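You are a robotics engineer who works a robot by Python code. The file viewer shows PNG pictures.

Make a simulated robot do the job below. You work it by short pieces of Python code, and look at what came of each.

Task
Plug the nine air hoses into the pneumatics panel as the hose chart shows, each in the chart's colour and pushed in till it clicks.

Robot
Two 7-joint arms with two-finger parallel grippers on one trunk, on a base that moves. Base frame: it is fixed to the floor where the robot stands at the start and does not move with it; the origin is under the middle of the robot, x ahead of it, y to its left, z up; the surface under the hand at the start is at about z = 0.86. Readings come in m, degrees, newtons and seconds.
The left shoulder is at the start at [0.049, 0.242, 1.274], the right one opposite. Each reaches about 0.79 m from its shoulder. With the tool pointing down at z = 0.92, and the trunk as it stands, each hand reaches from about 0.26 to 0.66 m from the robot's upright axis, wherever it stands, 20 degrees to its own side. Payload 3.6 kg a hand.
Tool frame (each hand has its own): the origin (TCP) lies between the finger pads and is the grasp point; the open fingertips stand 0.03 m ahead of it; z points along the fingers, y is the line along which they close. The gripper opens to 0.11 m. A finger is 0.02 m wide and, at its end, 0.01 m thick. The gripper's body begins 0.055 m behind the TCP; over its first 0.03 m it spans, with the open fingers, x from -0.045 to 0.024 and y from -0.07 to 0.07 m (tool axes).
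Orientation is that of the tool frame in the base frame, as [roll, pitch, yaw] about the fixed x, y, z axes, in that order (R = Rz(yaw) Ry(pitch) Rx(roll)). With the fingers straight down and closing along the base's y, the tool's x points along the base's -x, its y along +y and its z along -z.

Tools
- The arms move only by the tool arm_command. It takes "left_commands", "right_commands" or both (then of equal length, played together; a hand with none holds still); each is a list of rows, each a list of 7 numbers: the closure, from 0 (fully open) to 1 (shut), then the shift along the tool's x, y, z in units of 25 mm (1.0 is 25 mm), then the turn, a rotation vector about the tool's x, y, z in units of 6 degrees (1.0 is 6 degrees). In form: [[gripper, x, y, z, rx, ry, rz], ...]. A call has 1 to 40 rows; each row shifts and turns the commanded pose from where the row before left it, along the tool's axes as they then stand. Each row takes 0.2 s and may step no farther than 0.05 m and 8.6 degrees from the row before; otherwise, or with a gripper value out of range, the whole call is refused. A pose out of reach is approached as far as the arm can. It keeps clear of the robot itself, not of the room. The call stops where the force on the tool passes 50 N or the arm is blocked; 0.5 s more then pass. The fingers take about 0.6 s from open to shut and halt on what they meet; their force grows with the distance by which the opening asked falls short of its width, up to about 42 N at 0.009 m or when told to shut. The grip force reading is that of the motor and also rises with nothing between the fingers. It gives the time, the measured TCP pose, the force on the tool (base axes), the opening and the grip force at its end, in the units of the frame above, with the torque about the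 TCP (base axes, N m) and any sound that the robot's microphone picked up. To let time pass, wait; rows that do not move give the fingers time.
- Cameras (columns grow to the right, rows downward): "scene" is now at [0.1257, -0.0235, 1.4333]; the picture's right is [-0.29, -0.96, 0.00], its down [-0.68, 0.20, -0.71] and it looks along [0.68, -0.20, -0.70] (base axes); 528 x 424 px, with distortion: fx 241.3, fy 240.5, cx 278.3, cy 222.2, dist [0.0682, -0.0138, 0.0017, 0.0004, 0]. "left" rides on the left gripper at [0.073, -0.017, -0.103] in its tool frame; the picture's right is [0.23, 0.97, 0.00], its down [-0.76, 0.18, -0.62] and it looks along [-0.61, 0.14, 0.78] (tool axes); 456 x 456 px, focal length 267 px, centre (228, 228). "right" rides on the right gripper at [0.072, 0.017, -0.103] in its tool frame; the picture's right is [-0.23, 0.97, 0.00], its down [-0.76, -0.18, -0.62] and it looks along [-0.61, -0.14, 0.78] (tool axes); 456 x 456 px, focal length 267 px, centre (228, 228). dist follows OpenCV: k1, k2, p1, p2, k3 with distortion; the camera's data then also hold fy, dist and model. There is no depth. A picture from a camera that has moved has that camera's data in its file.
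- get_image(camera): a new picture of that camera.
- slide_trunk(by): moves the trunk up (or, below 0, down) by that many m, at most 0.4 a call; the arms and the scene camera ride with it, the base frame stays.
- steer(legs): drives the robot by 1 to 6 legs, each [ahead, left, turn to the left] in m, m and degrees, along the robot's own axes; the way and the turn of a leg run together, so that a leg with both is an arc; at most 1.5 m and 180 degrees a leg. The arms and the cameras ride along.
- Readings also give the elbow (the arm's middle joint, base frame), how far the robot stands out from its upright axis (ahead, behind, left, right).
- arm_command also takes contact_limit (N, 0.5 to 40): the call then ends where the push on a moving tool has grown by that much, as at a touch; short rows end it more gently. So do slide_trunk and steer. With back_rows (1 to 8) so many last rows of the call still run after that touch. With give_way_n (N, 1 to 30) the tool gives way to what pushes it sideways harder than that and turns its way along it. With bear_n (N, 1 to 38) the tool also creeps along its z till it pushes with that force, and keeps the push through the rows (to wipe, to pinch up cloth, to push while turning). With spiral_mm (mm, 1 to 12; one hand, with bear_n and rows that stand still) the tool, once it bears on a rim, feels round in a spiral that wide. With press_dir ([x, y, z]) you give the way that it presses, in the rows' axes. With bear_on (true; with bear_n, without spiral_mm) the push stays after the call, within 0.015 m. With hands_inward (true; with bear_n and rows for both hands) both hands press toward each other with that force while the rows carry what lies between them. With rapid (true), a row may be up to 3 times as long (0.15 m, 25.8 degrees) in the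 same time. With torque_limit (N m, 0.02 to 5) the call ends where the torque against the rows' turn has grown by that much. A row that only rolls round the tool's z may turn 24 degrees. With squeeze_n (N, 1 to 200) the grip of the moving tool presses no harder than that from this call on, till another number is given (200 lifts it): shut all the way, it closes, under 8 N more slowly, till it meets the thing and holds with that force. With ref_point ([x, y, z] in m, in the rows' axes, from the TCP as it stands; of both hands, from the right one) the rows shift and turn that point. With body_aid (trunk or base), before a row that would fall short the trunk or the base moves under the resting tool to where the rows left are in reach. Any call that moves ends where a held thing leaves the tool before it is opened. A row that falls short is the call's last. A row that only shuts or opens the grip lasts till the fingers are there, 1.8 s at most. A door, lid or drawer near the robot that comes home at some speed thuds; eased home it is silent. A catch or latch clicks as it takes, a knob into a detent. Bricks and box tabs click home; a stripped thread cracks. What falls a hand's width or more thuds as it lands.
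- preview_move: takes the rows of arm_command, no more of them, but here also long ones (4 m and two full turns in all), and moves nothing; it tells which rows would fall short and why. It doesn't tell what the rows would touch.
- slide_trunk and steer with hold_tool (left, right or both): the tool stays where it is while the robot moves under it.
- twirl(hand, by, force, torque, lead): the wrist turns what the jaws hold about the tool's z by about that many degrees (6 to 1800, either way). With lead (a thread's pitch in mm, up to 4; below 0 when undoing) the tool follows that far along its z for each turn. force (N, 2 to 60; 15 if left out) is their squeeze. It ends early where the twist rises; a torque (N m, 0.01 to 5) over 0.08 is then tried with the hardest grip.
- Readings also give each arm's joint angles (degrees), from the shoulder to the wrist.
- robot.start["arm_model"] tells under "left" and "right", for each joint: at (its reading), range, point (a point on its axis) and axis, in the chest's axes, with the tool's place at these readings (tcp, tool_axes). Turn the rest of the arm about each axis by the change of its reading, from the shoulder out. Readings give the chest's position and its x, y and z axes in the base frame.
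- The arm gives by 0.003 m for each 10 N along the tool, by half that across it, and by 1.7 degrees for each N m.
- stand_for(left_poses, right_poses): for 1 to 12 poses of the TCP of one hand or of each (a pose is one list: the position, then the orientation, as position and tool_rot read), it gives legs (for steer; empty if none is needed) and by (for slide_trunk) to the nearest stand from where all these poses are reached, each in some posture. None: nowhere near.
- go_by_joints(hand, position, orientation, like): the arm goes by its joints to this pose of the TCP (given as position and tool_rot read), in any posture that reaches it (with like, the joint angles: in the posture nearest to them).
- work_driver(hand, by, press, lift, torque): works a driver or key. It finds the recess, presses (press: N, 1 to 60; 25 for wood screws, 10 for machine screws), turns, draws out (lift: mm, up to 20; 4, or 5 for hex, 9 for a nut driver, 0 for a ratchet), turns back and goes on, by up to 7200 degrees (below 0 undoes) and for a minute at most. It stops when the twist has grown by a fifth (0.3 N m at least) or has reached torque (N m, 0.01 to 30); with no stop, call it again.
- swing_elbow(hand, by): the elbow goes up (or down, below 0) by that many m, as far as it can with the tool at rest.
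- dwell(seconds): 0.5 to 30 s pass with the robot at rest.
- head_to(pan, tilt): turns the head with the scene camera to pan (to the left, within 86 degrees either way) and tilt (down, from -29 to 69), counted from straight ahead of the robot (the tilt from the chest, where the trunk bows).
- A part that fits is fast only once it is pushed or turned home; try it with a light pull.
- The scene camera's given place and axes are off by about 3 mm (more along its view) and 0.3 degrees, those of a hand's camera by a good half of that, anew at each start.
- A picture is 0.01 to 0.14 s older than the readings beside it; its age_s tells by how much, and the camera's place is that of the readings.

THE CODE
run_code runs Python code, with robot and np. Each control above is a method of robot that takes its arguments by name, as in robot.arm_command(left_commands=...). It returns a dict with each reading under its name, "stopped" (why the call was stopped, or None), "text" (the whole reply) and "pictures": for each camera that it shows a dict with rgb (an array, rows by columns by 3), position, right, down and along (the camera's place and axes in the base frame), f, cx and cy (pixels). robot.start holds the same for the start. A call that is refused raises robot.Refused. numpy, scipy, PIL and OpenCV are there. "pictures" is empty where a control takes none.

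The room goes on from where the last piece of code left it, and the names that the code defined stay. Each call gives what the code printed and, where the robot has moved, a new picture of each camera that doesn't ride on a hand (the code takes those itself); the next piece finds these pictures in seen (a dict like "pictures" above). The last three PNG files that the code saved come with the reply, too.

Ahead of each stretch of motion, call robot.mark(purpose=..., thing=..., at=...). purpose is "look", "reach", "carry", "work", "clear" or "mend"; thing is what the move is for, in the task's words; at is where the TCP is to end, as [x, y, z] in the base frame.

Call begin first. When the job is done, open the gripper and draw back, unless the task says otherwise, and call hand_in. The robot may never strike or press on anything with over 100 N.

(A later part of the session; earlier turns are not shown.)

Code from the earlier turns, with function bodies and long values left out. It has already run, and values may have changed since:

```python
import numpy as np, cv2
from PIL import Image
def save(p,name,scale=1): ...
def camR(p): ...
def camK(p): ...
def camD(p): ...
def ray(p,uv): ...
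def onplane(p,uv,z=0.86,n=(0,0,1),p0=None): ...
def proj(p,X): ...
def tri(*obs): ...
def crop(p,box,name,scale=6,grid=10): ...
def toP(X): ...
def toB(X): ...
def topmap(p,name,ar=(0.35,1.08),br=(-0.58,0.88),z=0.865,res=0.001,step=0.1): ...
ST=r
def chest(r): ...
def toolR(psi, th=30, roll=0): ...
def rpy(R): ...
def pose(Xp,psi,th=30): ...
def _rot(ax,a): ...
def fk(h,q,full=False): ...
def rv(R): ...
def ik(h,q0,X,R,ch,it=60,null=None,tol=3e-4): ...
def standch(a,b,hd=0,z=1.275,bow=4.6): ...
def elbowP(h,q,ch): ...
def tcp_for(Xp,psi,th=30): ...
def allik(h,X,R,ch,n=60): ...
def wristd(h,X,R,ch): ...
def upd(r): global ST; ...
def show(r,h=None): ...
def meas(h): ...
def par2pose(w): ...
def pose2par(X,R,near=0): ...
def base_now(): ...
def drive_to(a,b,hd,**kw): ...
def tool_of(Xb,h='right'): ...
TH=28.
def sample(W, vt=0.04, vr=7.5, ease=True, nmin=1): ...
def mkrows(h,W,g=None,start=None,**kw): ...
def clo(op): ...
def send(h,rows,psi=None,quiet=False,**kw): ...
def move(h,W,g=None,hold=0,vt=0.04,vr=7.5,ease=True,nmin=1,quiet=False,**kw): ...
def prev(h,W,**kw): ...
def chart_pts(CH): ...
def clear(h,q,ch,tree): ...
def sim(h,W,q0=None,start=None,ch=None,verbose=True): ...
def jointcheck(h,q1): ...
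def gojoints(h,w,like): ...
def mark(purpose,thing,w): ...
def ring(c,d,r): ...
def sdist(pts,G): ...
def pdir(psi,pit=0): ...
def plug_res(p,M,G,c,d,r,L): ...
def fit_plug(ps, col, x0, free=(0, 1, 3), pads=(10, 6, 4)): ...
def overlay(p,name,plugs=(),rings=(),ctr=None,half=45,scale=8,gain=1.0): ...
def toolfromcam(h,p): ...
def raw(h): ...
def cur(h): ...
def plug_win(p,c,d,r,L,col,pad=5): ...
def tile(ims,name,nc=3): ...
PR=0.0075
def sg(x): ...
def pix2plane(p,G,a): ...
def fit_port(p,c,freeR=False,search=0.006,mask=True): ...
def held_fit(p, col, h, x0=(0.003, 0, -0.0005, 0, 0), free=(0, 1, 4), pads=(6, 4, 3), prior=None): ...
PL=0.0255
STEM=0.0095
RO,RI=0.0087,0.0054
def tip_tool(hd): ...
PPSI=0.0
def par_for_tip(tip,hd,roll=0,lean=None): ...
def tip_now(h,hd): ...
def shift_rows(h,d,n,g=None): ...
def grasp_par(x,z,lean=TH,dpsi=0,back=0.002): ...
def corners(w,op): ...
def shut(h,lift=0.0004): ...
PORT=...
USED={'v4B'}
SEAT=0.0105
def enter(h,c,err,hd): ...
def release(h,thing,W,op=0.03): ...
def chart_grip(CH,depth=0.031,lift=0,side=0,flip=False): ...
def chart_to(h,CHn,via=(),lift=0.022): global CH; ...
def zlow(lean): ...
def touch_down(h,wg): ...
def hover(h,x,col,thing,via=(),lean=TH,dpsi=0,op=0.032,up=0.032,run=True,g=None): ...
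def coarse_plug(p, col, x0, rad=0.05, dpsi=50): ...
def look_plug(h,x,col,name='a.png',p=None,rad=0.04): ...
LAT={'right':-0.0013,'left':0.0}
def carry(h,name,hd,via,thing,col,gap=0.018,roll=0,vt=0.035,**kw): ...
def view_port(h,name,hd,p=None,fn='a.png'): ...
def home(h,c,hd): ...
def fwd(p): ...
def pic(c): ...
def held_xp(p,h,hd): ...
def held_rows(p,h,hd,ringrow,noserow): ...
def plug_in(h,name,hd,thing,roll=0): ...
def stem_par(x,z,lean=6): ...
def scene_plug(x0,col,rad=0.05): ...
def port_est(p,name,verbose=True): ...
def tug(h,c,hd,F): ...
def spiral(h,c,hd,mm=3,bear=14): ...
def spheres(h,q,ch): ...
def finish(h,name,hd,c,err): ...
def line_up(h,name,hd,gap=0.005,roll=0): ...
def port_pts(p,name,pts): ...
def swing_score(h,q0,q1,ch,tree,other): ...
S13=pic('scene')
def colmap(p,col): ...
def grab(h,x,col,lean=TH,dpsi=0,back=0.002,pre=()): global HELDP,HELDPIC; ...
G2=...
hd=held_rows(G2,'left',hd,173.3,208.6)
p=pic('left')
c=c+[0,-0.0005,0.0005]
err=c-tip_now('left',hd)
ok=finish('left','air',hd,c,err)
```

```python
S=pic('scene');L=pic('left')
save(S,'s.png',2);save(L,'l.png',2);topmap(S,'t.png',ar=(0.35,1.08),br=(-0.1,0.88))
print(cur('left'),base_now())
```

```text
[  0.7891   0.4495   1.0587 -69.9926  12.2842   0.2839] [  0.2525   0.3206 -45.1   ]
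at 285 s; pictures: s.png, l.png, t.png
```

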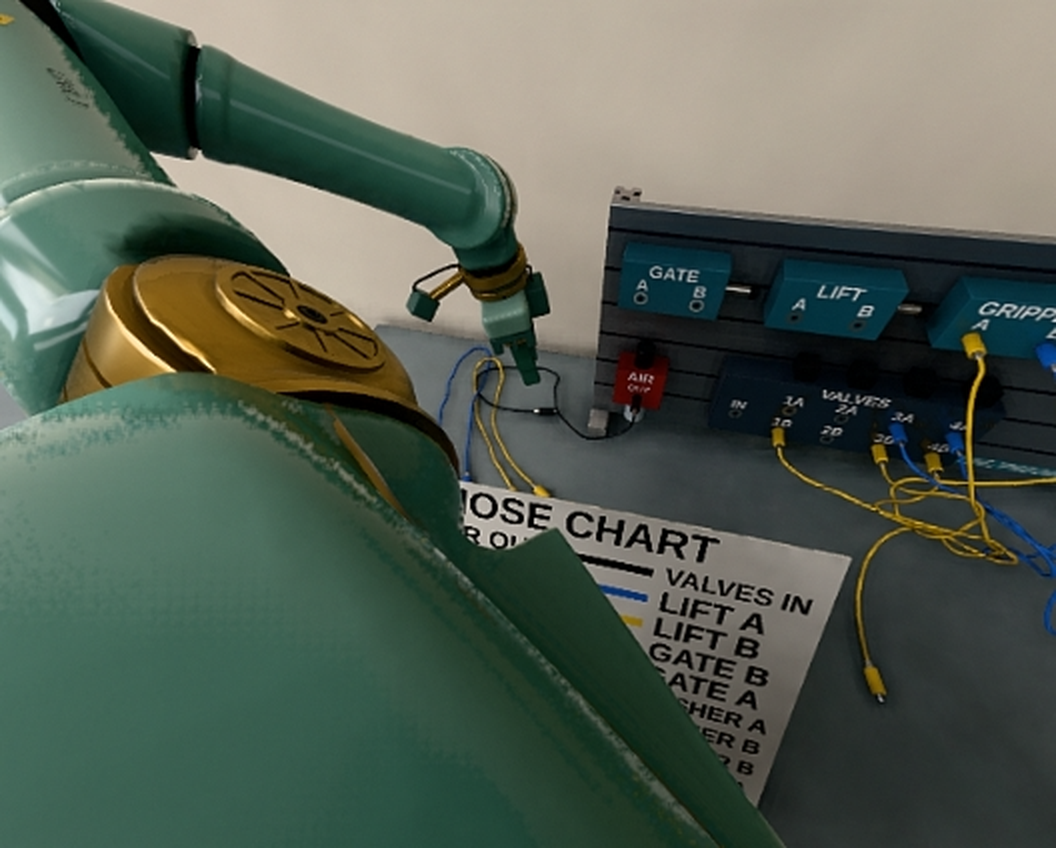

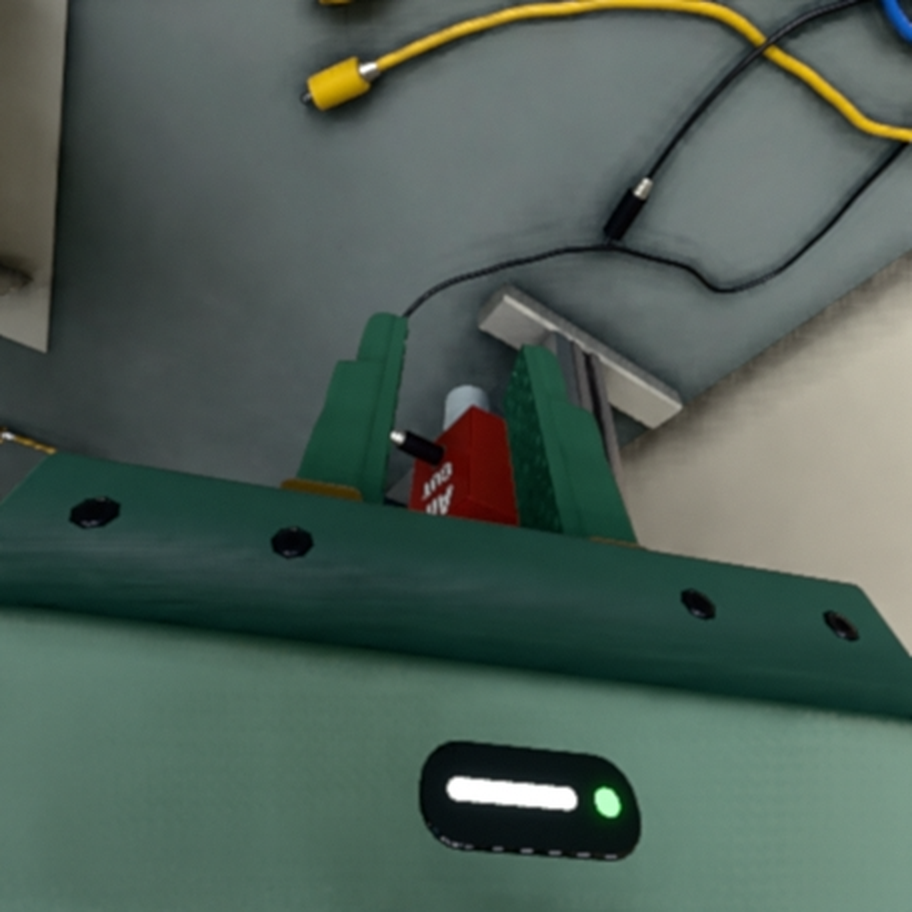

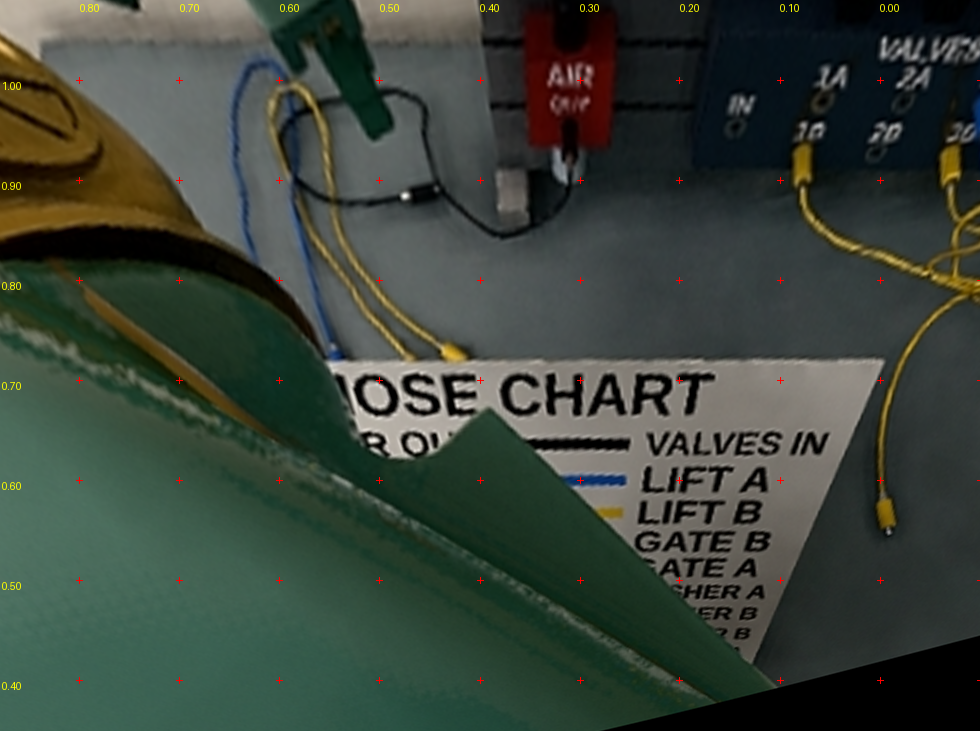

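```python
crop(S,(210,160,310,260),'s.png',scale=10)
crop(L,(280,0,456,160),'l.png',scale=6)
topmap(L,'t.png',ar=(0.65,1.05),br=(0.33,0.68),res=0.0004,step=0.05)
```

```text
at 285 s; pictures: s.png, l.png, t.png
```

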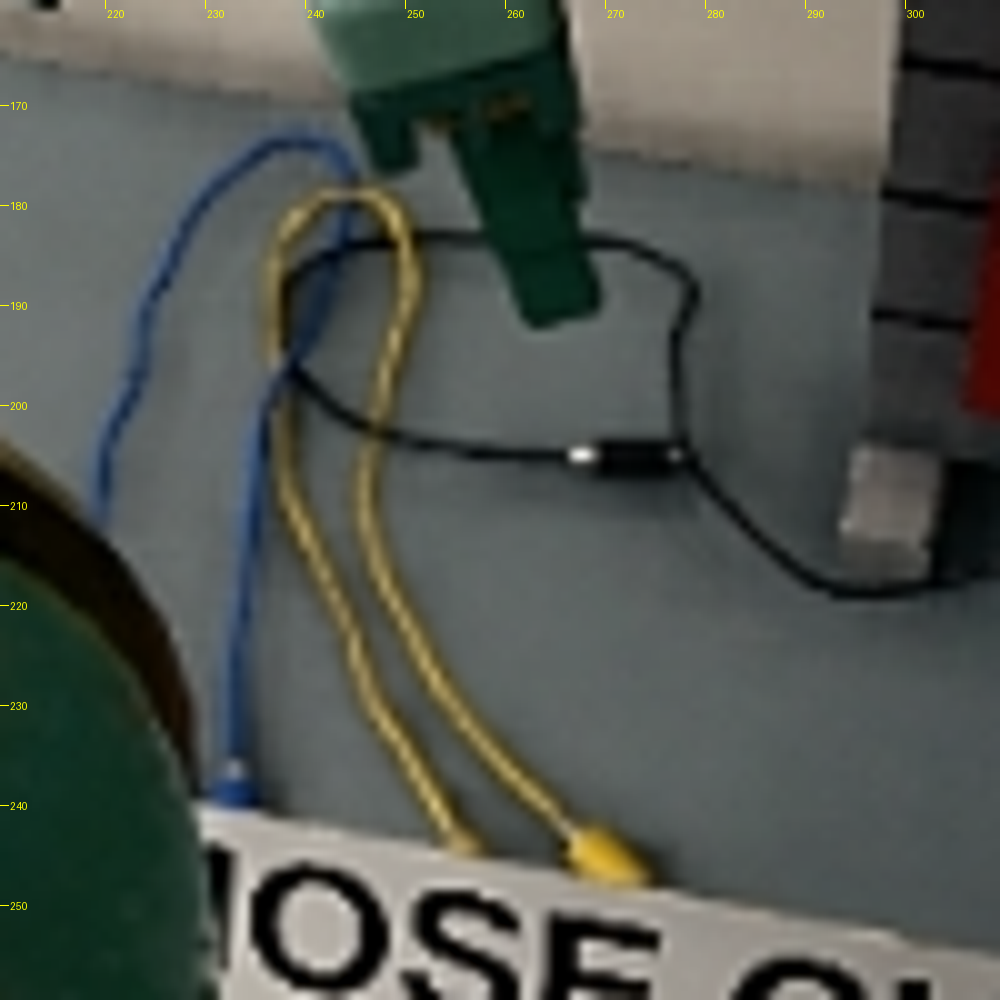

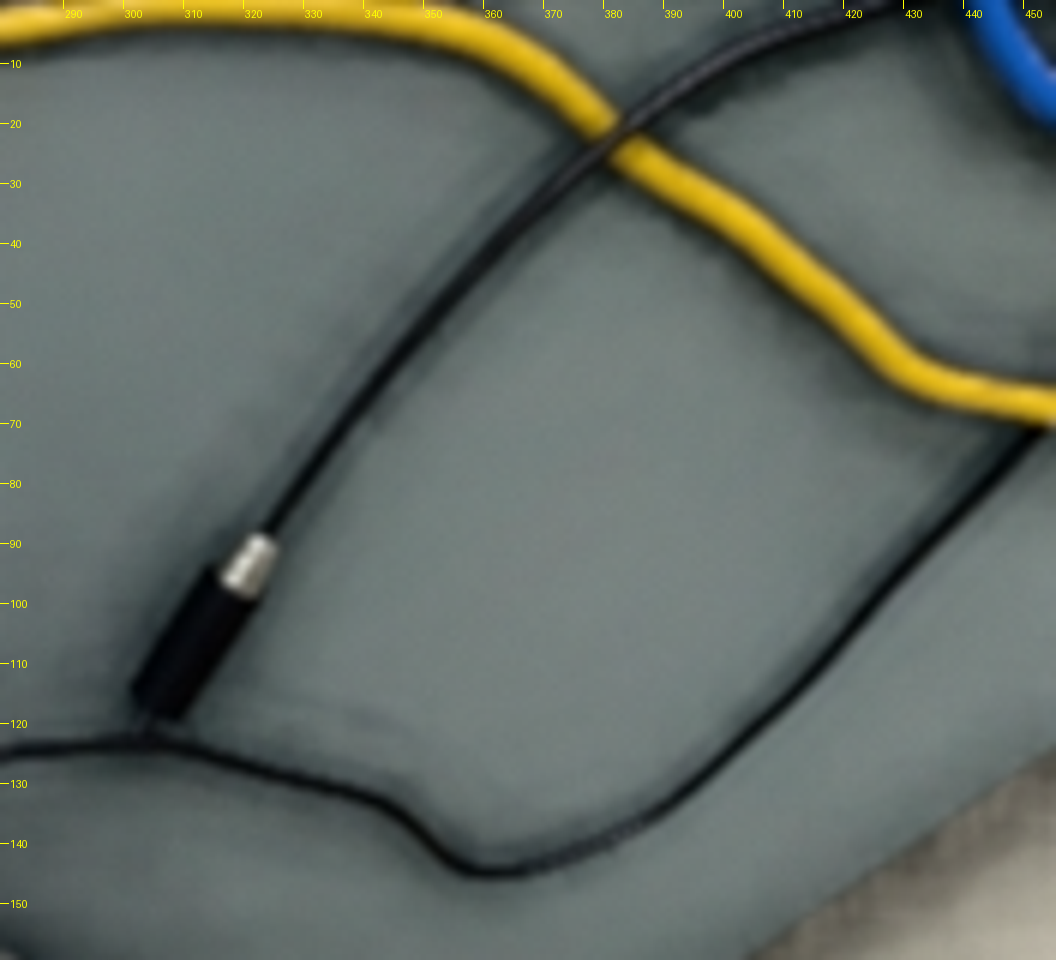

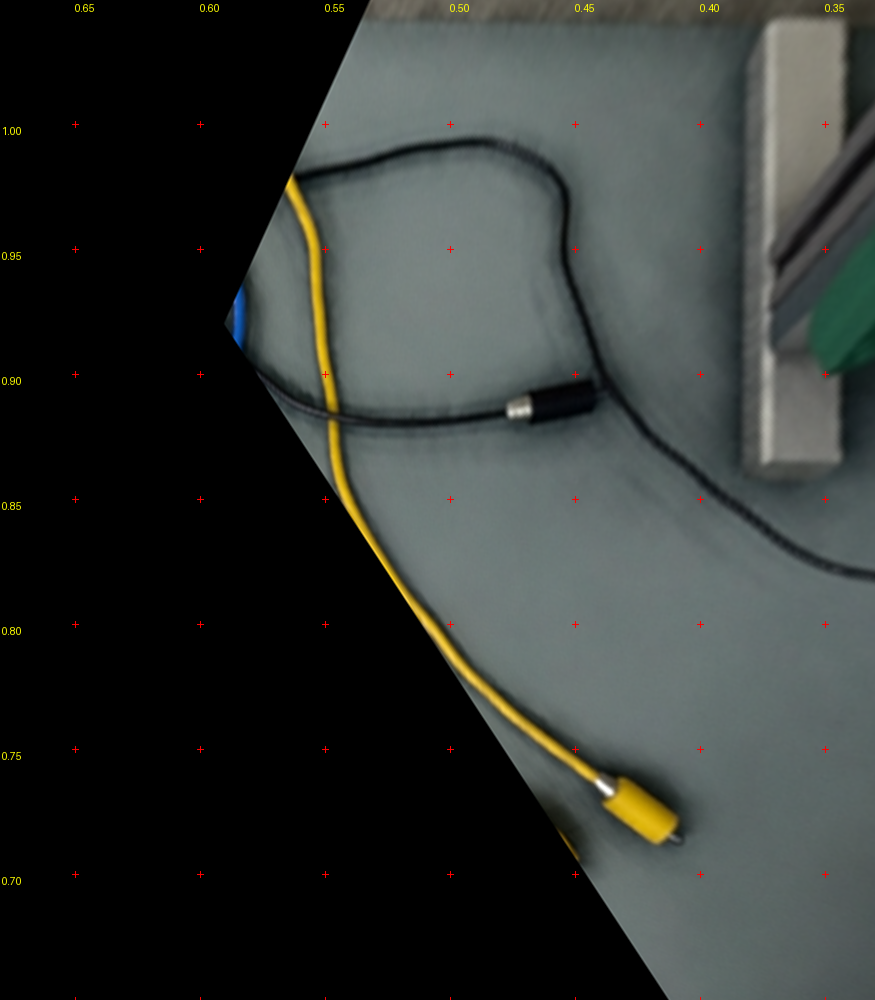

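```python
xK=look_plug('left',[0.889,0.455,0.8675,-78],'k',p=L,rad=0.02)
overlay(L,'a.png',[xK],half=30,scale=12,gain=2.0)
hover('left',xK,'k','black hose plug',run=False)
```

```text
plug [  0.8905   0.4494   0.8675 -68.6131] fit 0.29 hand [  0.789   0.449   1.059 -69.993  12.284   0.284] [ 48. 109. -68. 125. 107. -61.  10.]
sim n 9 bad 0 maxjump 10 q [ 43.  83. -91.  82. 136. -21. -55.] elbow [0.7  0.65 1.28] {'chart': (0.144, 'upper', 8), 'panel': (0.053, 'finger', 3), 'table/wall': (0.004, 'finger', 8)}
at 285 s; pictures: a.png
```

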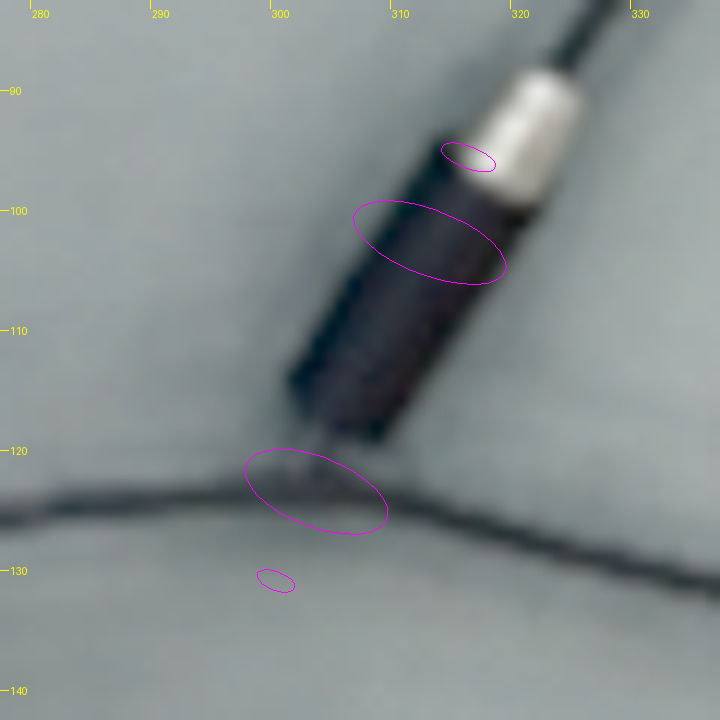

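```python
def onz(p,uv,z=0.8675):
    uv=np.atleast_2d(np.array(uv,float));d=np.c_[(uv[:,0]-p['cx'])/p['f'],(uv[:,1]-p['cy'])/p['f'],np.ones(len(uv))]@camR(p).T
    return toP(p['position']+d*((z-p['position'][2])/d[:,2])[:,None])
E=onz(L,[(318.2,97.2),(305.8,116.3)]);print(E,np.linalg.norm(E[1]-E[0]))
d=E[1]-E[0];xK=np.r_[E.mean(0),np.degrees(np.arctan2(d[1],d[0])),0,PR,PL];print(xK)
tile([overlay(L,None,[xK],half=30,scale=8,gain=2.0),overlay(HELDP,None,[],ctr=(228,195),half=30,scale=8,gain=2.0)],'a.png')
```

```text
[[0.8858 0.4685 0.8675]
 [0.8906 0.4452 0.8675]] 0.02384400868805608
[  0.8882   0.4569   0.8675 -78.3384   0.       0.0075   0.0255]
at 285 s; pictures: a.png
```

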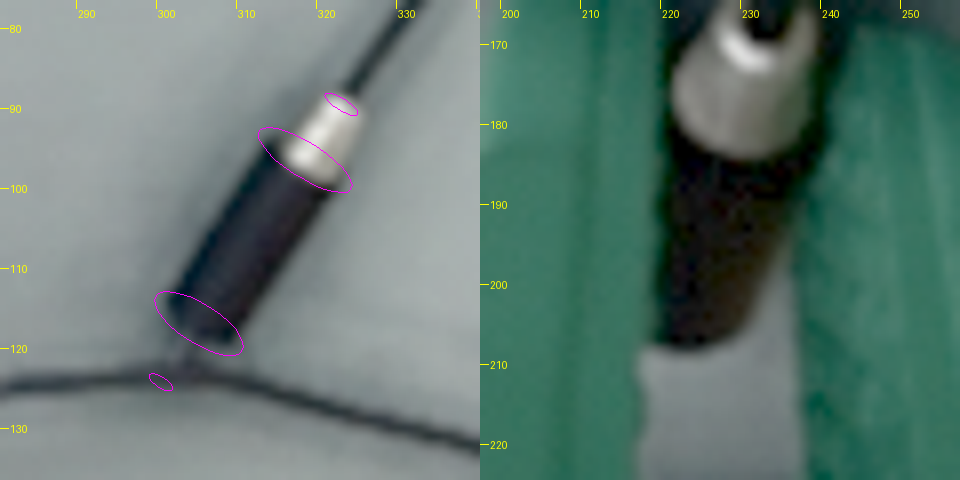

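```python
x1=hover('left',xK,'k','black hose plug',op=0.026,up=0.028)
P=pic('left');tile([overlay(P,None,[xK],half=45,scale=6,gain=2.0),Image.fromarray(P['rgb']).resize((540,540))],'a.png')
```

```text
sim n 9 bad 0 maxjump 12 q [ 45.  82. -93.  77. 150. -29. -74.] elbow [0.7  0.65 1.28] {'chart': (0.143, 'upper', 8), 'panel': (0.058, 'finger', 3), 'table/wall': (0.004, 'finger', 8)}
plug [  0.8936   0.4532   0.8675 -73.6047] fit 0.44 hand [  0.888   0.461   0.896 -78.317  27.804   0.16 ] [ 44.  87. -88.  83. 143. -31. -65.]
at 287 s; pictures: scene, a.png
```

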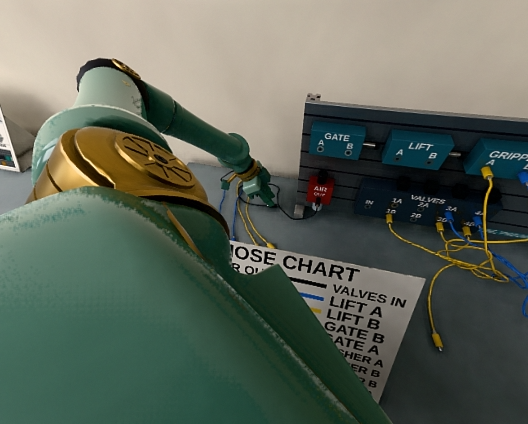

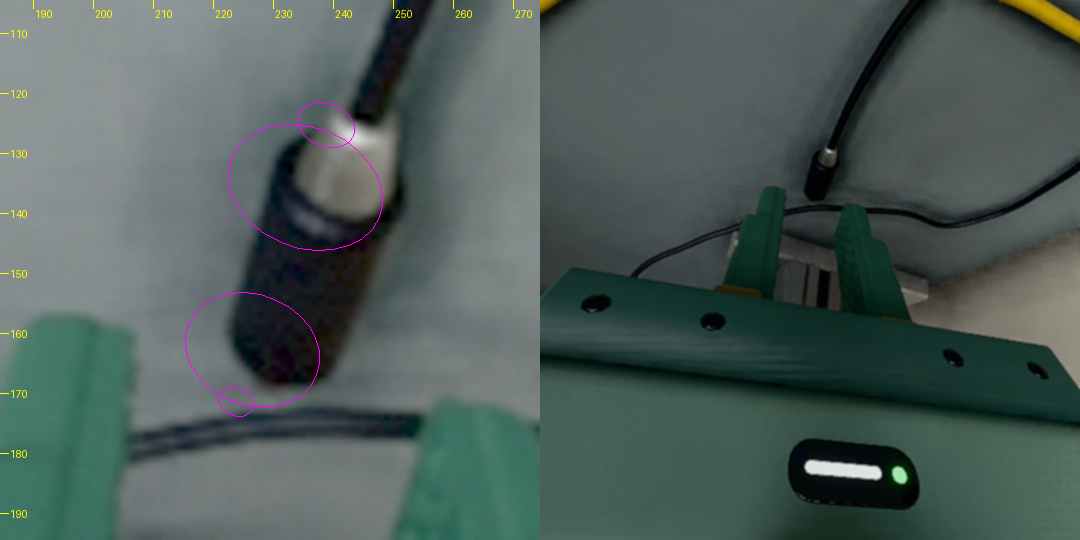

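```python
E=onz(P,[(240.5,135.5),(230.8,161.5)]);print(E,np.linalg.norm(E[1]-E[0]))
d=E[1]-E[0];xK2=np.r_[E.mean(0),np.degrees(np.arctan2(d[1],d[0])),0,PR,PL];print(xK2)
for z in (0.865,0.875,0.885,0.895):
    print(z,onz(L,[(290,123.5),(304,123),(320,127)],z)[:,:2].round(4).tolist(),onz(P,[(210,178),(228,175),(250,175)],z)[:,:2].round(4).tolist())
overlay(P,'a.png',[xK2],half=45,scale=8,gain=2.0);print(ST['left_opening'])
```

```text
[[0.888  0.4708 0.8675]
 [0.8926 0.4469 0.8675]] 0.024390467464095733
[  0.8903   0.4588   0.8675 -79.1723   0.       0.0075   0.0255]
0.865 [[0.8828, 0.4273], [0.8962, 0.4372], [0.9158, 0.4443]] [[0.888, 0.4184], [0.8981, 0.429], [0.9115, 0.4373]]
0.875 [[0.8781, 0.4309], [0.891, 0.4404], [0.91, 0.4473]] [[0.8843, 0.4327], [0.8934, 0.4423], [0.9057, 0.4499]]
0.885 [[0.8734, 0.4344], [0.8859, 0.4437], [0.9043, 0.4503]] [[0.8806, 0.447], [0.8888, 0.4557], [0.8998, 0.4625]]
0.895 [[0.8687, 0.438], [0.8808, 0.4469], [0.8985, 0.4533]] [[0.8768, 0.4613], [0.8841, 0.4691], [0.894, 0.4751]]
0.0264
at 287 s; pictures: a.png
```

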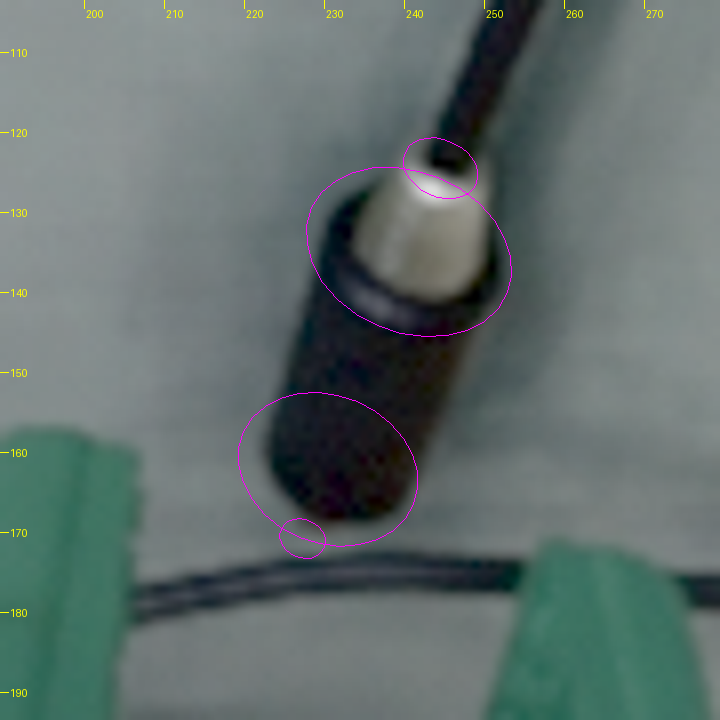

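```python
hd0=np.array([0.002,0,-0.001,0,-1.])
wg=grasp_par(xK2,0.8606+zlow(TH))
viaK=[wg+[-0.003,0.015,0.003,0,0,0],wg+[-0.012,0.02,0.06,0,0,0],np.array([0.80,0.43,1.00,-50,24,0]),np.array([0.755,0.32,1.02,-15,26,0]),np.array([0.775,0.20,0.985,0,28,0])]
wt=par_for_tip(np.array(PORT['vIN'])-[0.018,0,0],hd0)
q,bad,wo=sim('left',[wg]+viaK+[wt,wt+[0.03,0,0,0,0,0]])
if bad==0 and wo['chart'][0]>0.015:
    hdK=grab('left',xK2,'k');HELDPIC.save('a.png')
```

```text
sim n 23 bad 0 maxjump 26 q [  53.   42.  -67.   95.   67. -107.  128.] elbow [0.73 0.46 1.18] {'chart': (0.04, 'cam', 15), 'panel': (0.004, 'finger', 22), 'table/wall': (0.009, 'finger', 1)}
  touch True table z 0.8597
opening 0.0121 42.3 None
  held [ 0.002   0.     -0.0015  0.     -1.    ]
at 290 s; pictures: scene, a.png
```

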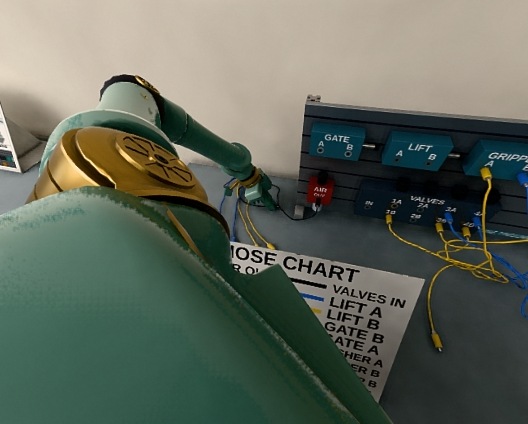

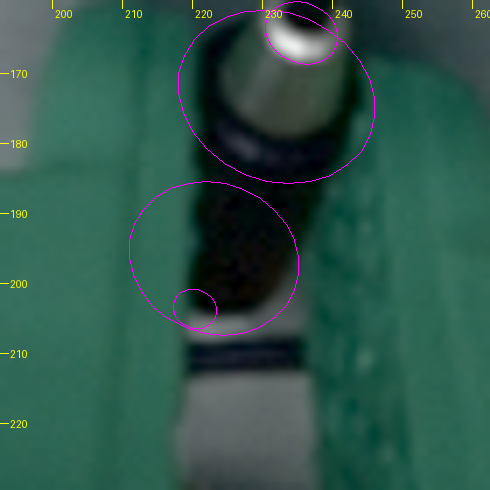

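```python
w=cur('left')
viaK=[w+[-0.003,0.014,0.003,0,0,0],w+[-0.012,0.02,0.055,0,0,0],np.array([0.80,0.43,1.00,-50,24,0]),np.array([0.765,0.32,1.02,-18,26,0]),np.array([0.78,0.20,0.985,-3,28,0])]
wt=par_for_tip(np.array(PORT['vIN'])-[0.018,0,0],hdK)
prev('left',viaK+[wt,wt+[0.03,0,0,0,0,0]])
print([ (j['range']) for j in robot.start['arm_model']['left']['joints']] if 'joints' in robot.start['arm_model']['left'] else robot.start['arm_model']['left'].keys())
mark('carry','black hose plug',wt+[0.018+SEAT,0,0,0,0,0])
r=move('left',viaK[:3],vt=0.03)
P=pic('left');save(P,'l.png',1.5);S=pic('scene');crop(S,(200,130,400,280),'s.png',scale=5)
```

```text
preview 17 rows: every row is in reach
dict_keys(['at', 'range', 'point', 'axis', 'slides', 'tcp', 'tool_axes'])
t=291.9 stopped=None
 left par=[  0.8012   0.4314   1.0005 -50.2866  24.0595   0.2103] F=[-0.3 -0.1 -0.7] T=[-0.01  0.01 -0.04] open=0.0121 grip=42.4 q=[ 32 106 -70 126  66 -34  47] elbow=[0.657 0.7   1.387]
  >> left joints allow a turn about the tool's z of: [360.0, -130.0]
at 292 s; pictures: scene, l.png, s.png
```

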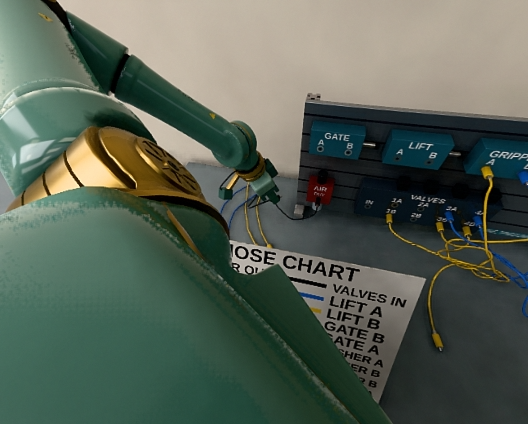

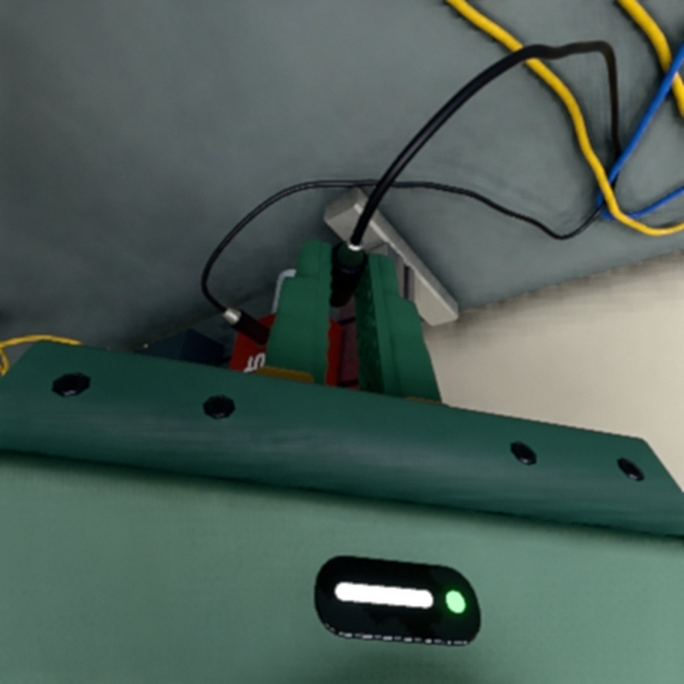

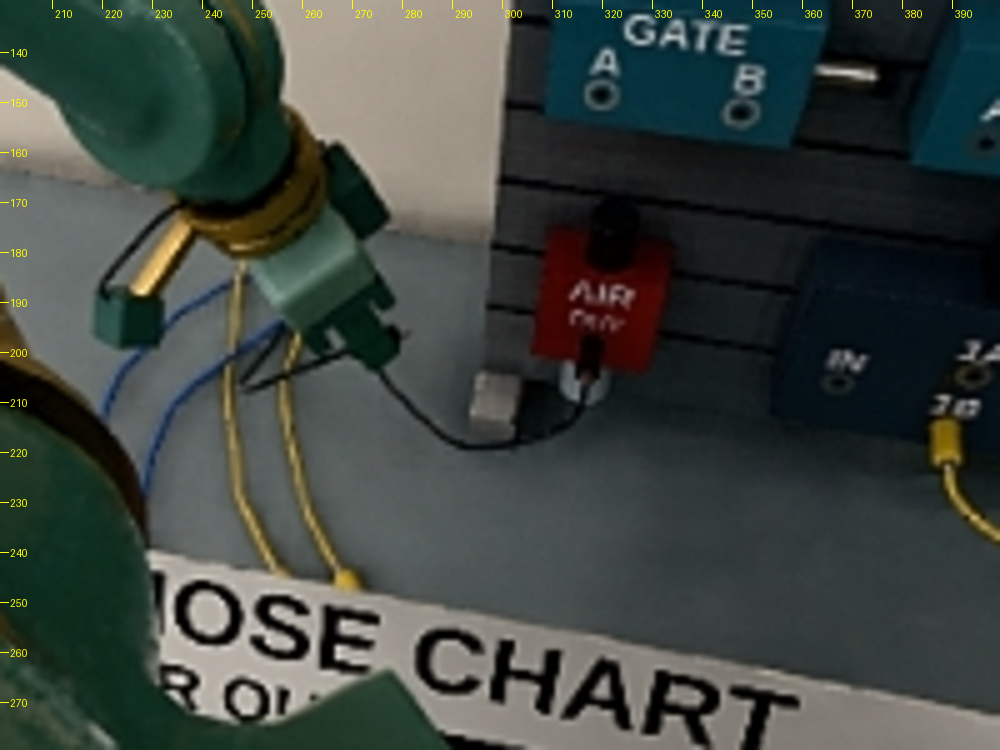

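```python
P=carry('left','vIN',hdK,viaK[3:],'black hose plug','k',vt=0.03)
S=pic('scene');crop(S,(200,130,420,290),'s.png',scale=5)
```

```text
sim n 14 bad 0 maxjump 14 q [  52.   42.  -65.   95.   66. -109.  127.] elbow [0.72 0.46 1.18] {'chart': (0.05, 'cam', 6), 'panel': (0.005, 'finger', 13), 'table/wall': (0.099, 'finger', 12)}
t=294.7 stopped=None
 left par=[ 0.8163  0.1709  0.9659  0.1794 28.6776 -0.3348] F=[-0.5  1.2 -0.5] T=[-0.02 -0.01 -0.04] open=0.0122 grip=42.0 q=[  52   42  -67  100   68 -113  134] elbow=[0.723 0.46  1.177]
  >> left joints allow a turn about the tool's z of: [310.0, -40.0]
  rings: v1A [ 1.3 -4. ] 0.89 830 | vIN [-2.4 -0.2] 0.87 150 -> [ 0.   1.3 -4. ]
  held now None
at 295 s; pictures: scene, a.png, s.png
```

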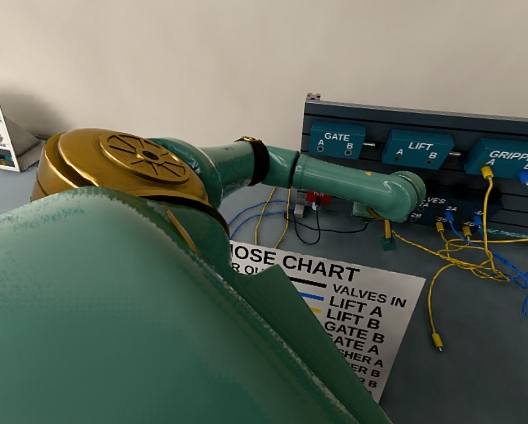

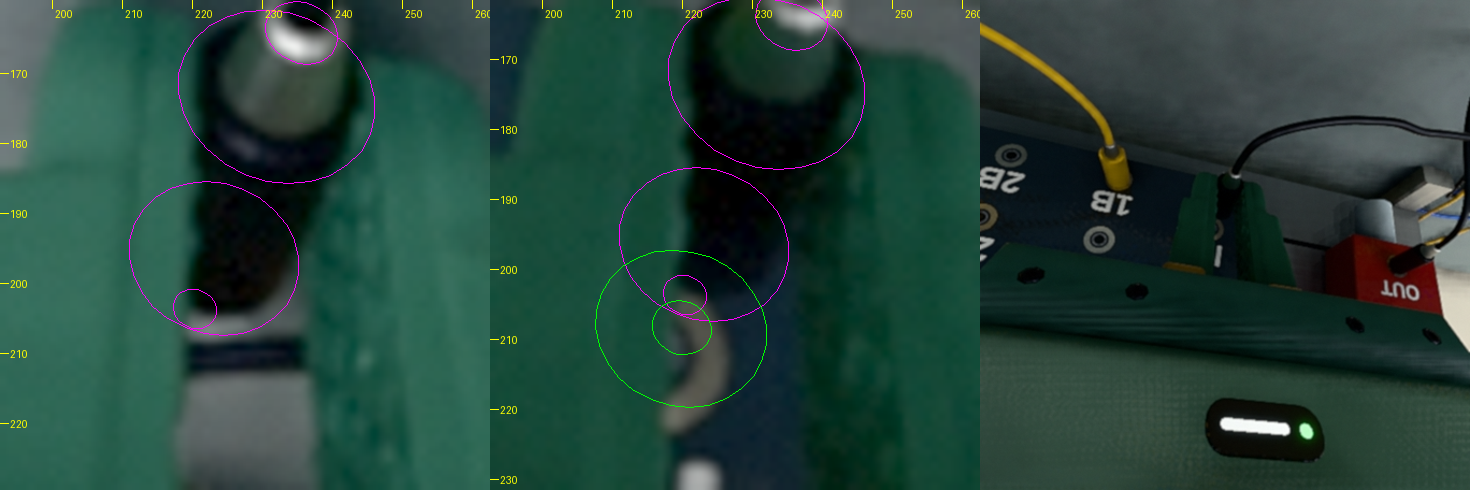

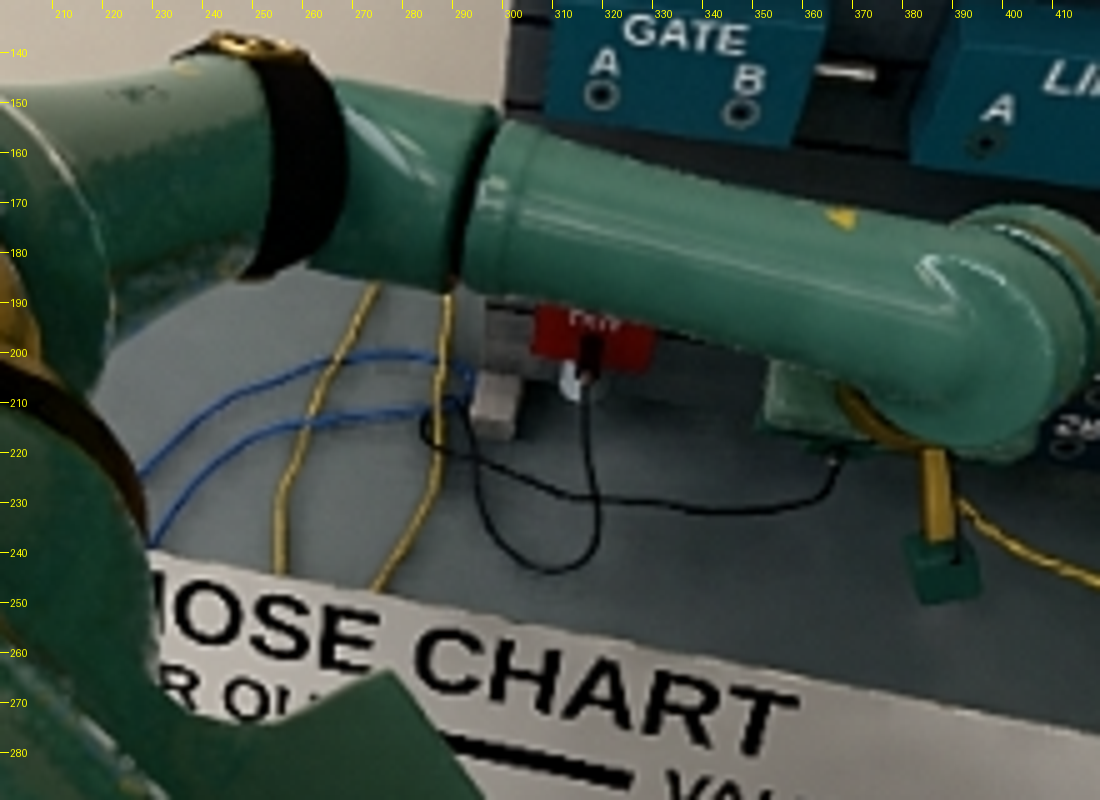

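```python
tile([overlay(HELDP,None,[],ctr=(228,192),half=36,scale=9,gain=2.5),overlay(P,None,[],ctr=(228,192),half=36,scale=9,gain=2.5)],'a.png')
print(RO,SEAT,STEM,PPSI)
```

```text
0.0087 0.0105 0.0095 0.0
at 295 s; pictures: a.png
```

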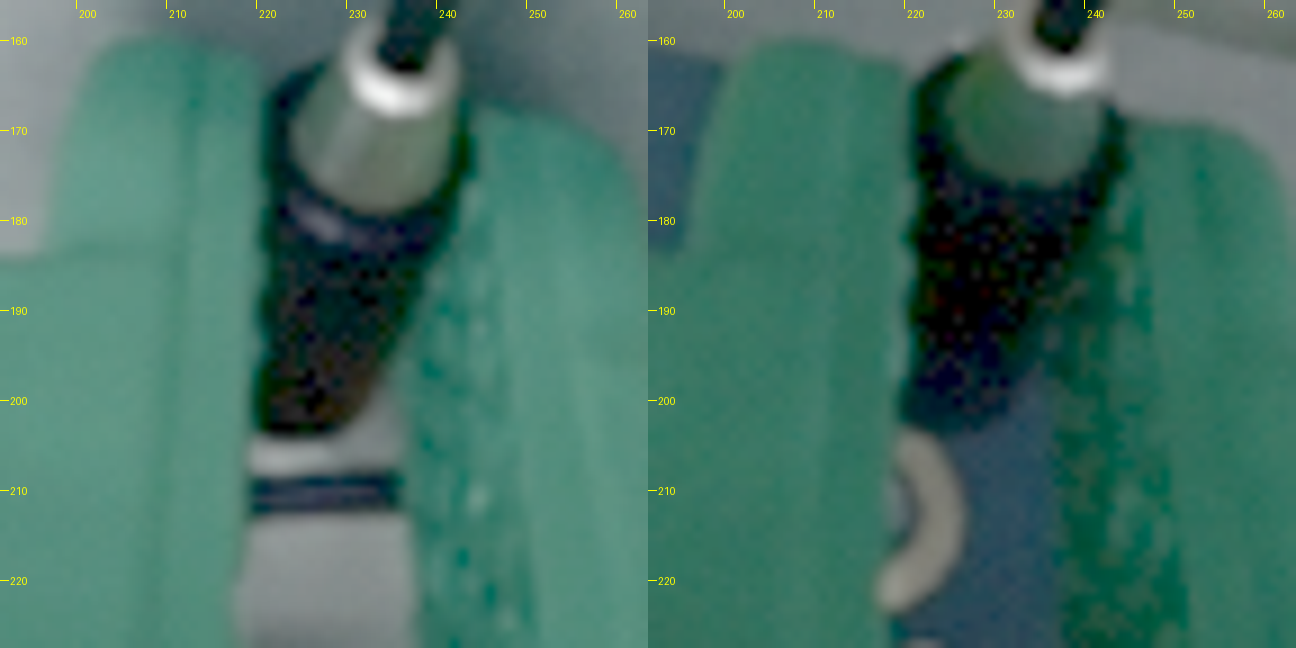

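```python
hdK2=held_rows(P,'left',hdK,166.2,206.7)
cIN=port_pts(P,'vIN',[(222,203.8),(225,208),(226.7,213),(225.3,218),(222,221.7),(218.5,223.6)])
print(cIN,tip_now('left',hdK2))
w=par_for_tip(cIN-[0.005,0,0],hdK2);print(w);q,bad,wo=sim('left',[w,w+[0.02,0,0,0,0,0]])
mark('work','black hose plug into VALVES IN',par_for_tip(cIN+[SEAT,0,0],hdK2))
if bad==0:
    move('left',[w],vt=0.008,vr=3)
    P=pic('left');port_est(P,'vIN')
    overlay(P,'a.png',[held_xp(P,'left',hdK2)],[(cIN,RO),(cIN,0.003)],ctr=(228,192),half=36,scale=10,gain=2.5);print((cIN-tip_now('left',hdK2))*1000)
```

```text
held [ 0.0006  0.     -0.0015  0.      0.2714]
  edge fit [-2.2 -0.1]
[0.858  0.1698 0.9631] [0.8408 0.1715 0.9642]
[ 0.8301  0.1698  0.9646  0.     27.7286  0.    ]
sim n 2 bad 0 maxjump 5 q [  53.   42.  -66.   93.   68. -107.  125.] elbow [0.73 0.46 1.18] {'chart': (0.078, 'upper', 0), 'panel': (-0.001, 'finger', 1), 'table/wall': (0.1, 'finger', 1)}
t=296.0 stopped=None
 left par=[ 0.83    0.1694  0.9645  0.0319 27.8243  0.0357] F=[-0.2  0.4 -0.9] T=[-0.01  0.03 -0.02] open=0.0122 grip=41.7 q=[  52   42  -66   97   69 -111  131] elbow=[0.727 0.46  1.18 ]
  >> left joints allow a turn about the tool's z of: [310.0, -100.0]
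  rings: v1A [ 1.1 -3.3] 0.91 934 | vIN [-2.1  0.2] 0.42 264 -> [ 0.   1.1 -3.3]
[ 6.6957 -0.2536 -0.7731]
at 296 s; pictures: scene, a.png
```

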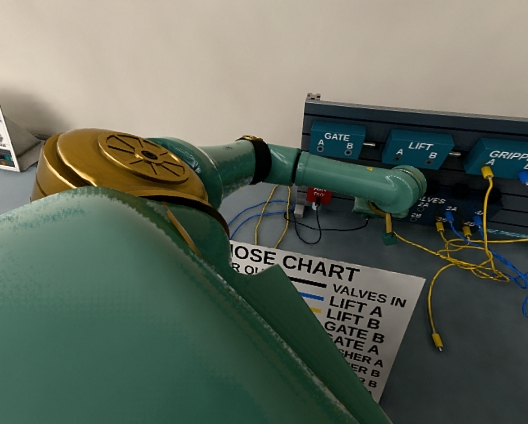

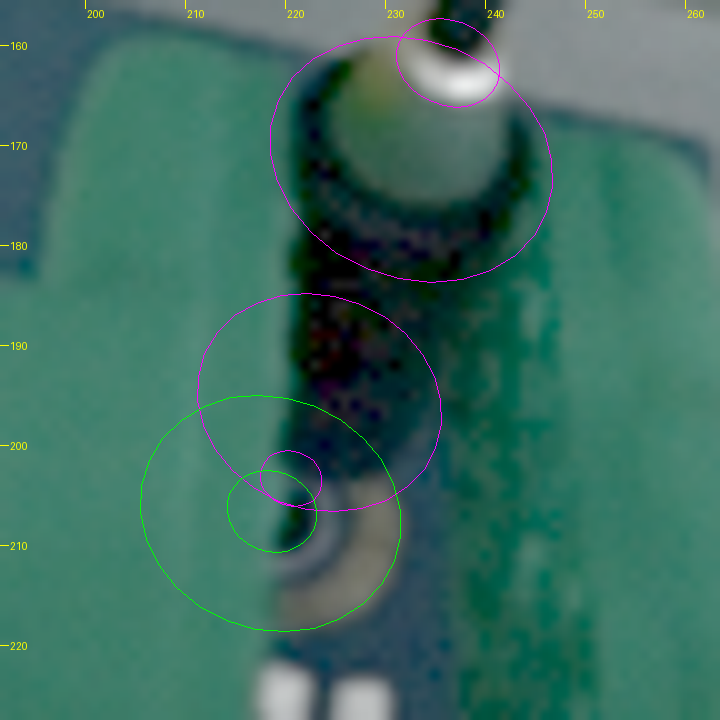

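```python
ok=finish('left','vIN',hdK2,cIN,cIN-tip_now('left',hdK2));print(ok,USED)
P=pic('left');save(P,'l.png',1.5)
```

```text
t=297.9 stopped=stopped in row 5 (left hand): the force on the tool changed by as much as was asked; the commanded pose now lies on the row's line, as far along as the tool got
 left par=[ 0.8349  0.1705  0.9644  0.2385 27.8695  0.0191] F=[0.3 2.5 0.4] T=[ 0.06 -0.06  0.02] open=0.0122 grip=41.7 q=[  53   42  -66   96   68 -110  129] elbow=[0.727 0.458 1.181]
  >> left joints allow a turn about the tool's z of: [310.0, -100.0]
  >> stopped in row 5 (left hand): the force on the tool changed by as much as was asked; the commanded pose now lies on the row's line, as far along as the tool got
  entered mm -0.2 F [0.3 2.5 0.4] True None
  ON THE RIM, feeling
t=303.7 stopped=stopped in row 2 (left hand): it sank and bears again, or is held from two sides; the commanded pose is now the measured one
 left par=[ 0.8485  0.1698  0.9664 -0.7964 19.0696  0.2082] F=[-1.9  1.1  1.3] T=[0.   0.   0.03] open=0.0121 grip=42.2 q=[  55   42  -62   89   78 -107  119] elbow=[0.729 0.454 1.188]
  >> left joints allow a turn about the tool's z of: [290.0, -50.0]
  >> the left tool went since the first touch: [0.0136, -0.0024, 0.0033]
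  >> heard: snap
  >> stopped in row 2 (left hand): it sank and bears again, or is held from two sides; the commanded pose is now the measured one
  tip moved mm [13.1 -1.1 -1.5] depth 12.9
  tug F [ 3.5 -1.3  0.3] moved mm -0.0 heard None
True {'v3B', 'pushA', 'v1B', 'vIN', 'v4B', 'gripB', 'v3A', 'air', 'v4A', 'pushB', 'gripA'}
at 305 s; pictures: scene, l.png
```

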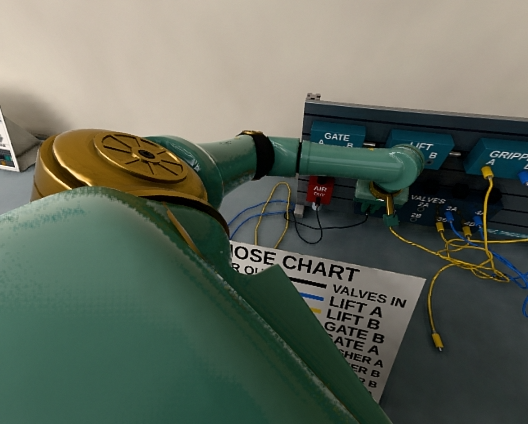

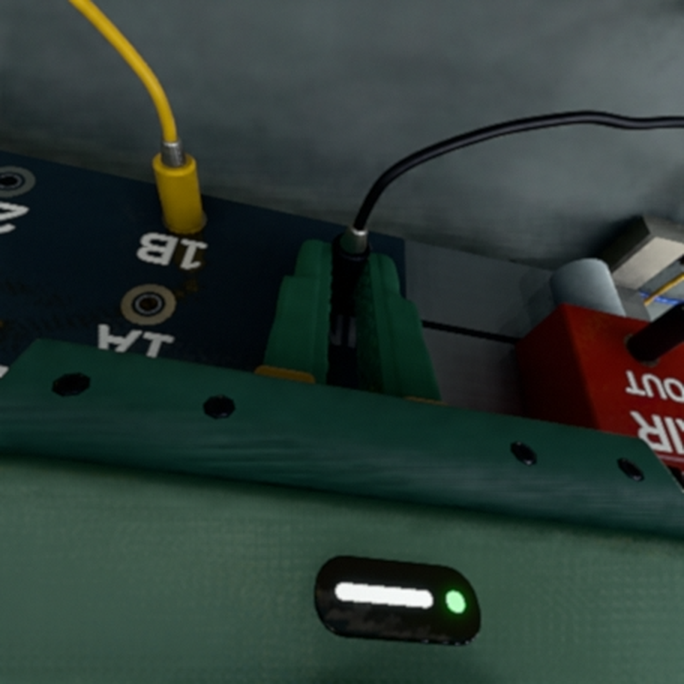

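```python
W=[np.array([0.785,0.22,1.03,-10,22,0]),np.array([0.77,0.36,1.05,-60,16,0]),np.array([0.72,0.45,1.03,-130,14,0])]
q,bad,wo=sim('left',[cur('left')+[-0.01,0,0.03,0,0,0]]+W)
if bad==0 and wo['chart'][0]>0.02:
    r=release('left','black hose plug',W)
    L=pic('left');S=pic('scene');save(L,'l.png',1.5);crop(S,(200,130,420,290),'s.png',scale=5);topmap(L,'t.png',ar=(0.5,0.95),br=(0.2,0.75),res=0.0006,step=0.05)
```

```text
sim n 26 bad 0 maxjump 10 q [ 43. 108. -70. 128. 115. -62. -53.] elbow [0.64 0.71 1.39] {'chart': (0.072, 'cam', 4), 'panel': (0.0, 'finger', 0), 'table/wall': (0.117, 'finger', 0)}
t=309.8 stopped=None
 left par=[   0.7213    0.4493    1.0299 -129.9601   13.6826    0.2946] F=[0.4 0.6 0.3] T=[ 0.01  0.01 -0.01] open=0.0299 grip=0.0 q=[ 43 108 -70 128 115 -62 -52] elbow=[0.641 0.708 1.394]
  >> left joints allow a turn about the tool's z of: [120.0, -280.0]
at 310 s; pictures: scene, l.png, s.png, t.png
```

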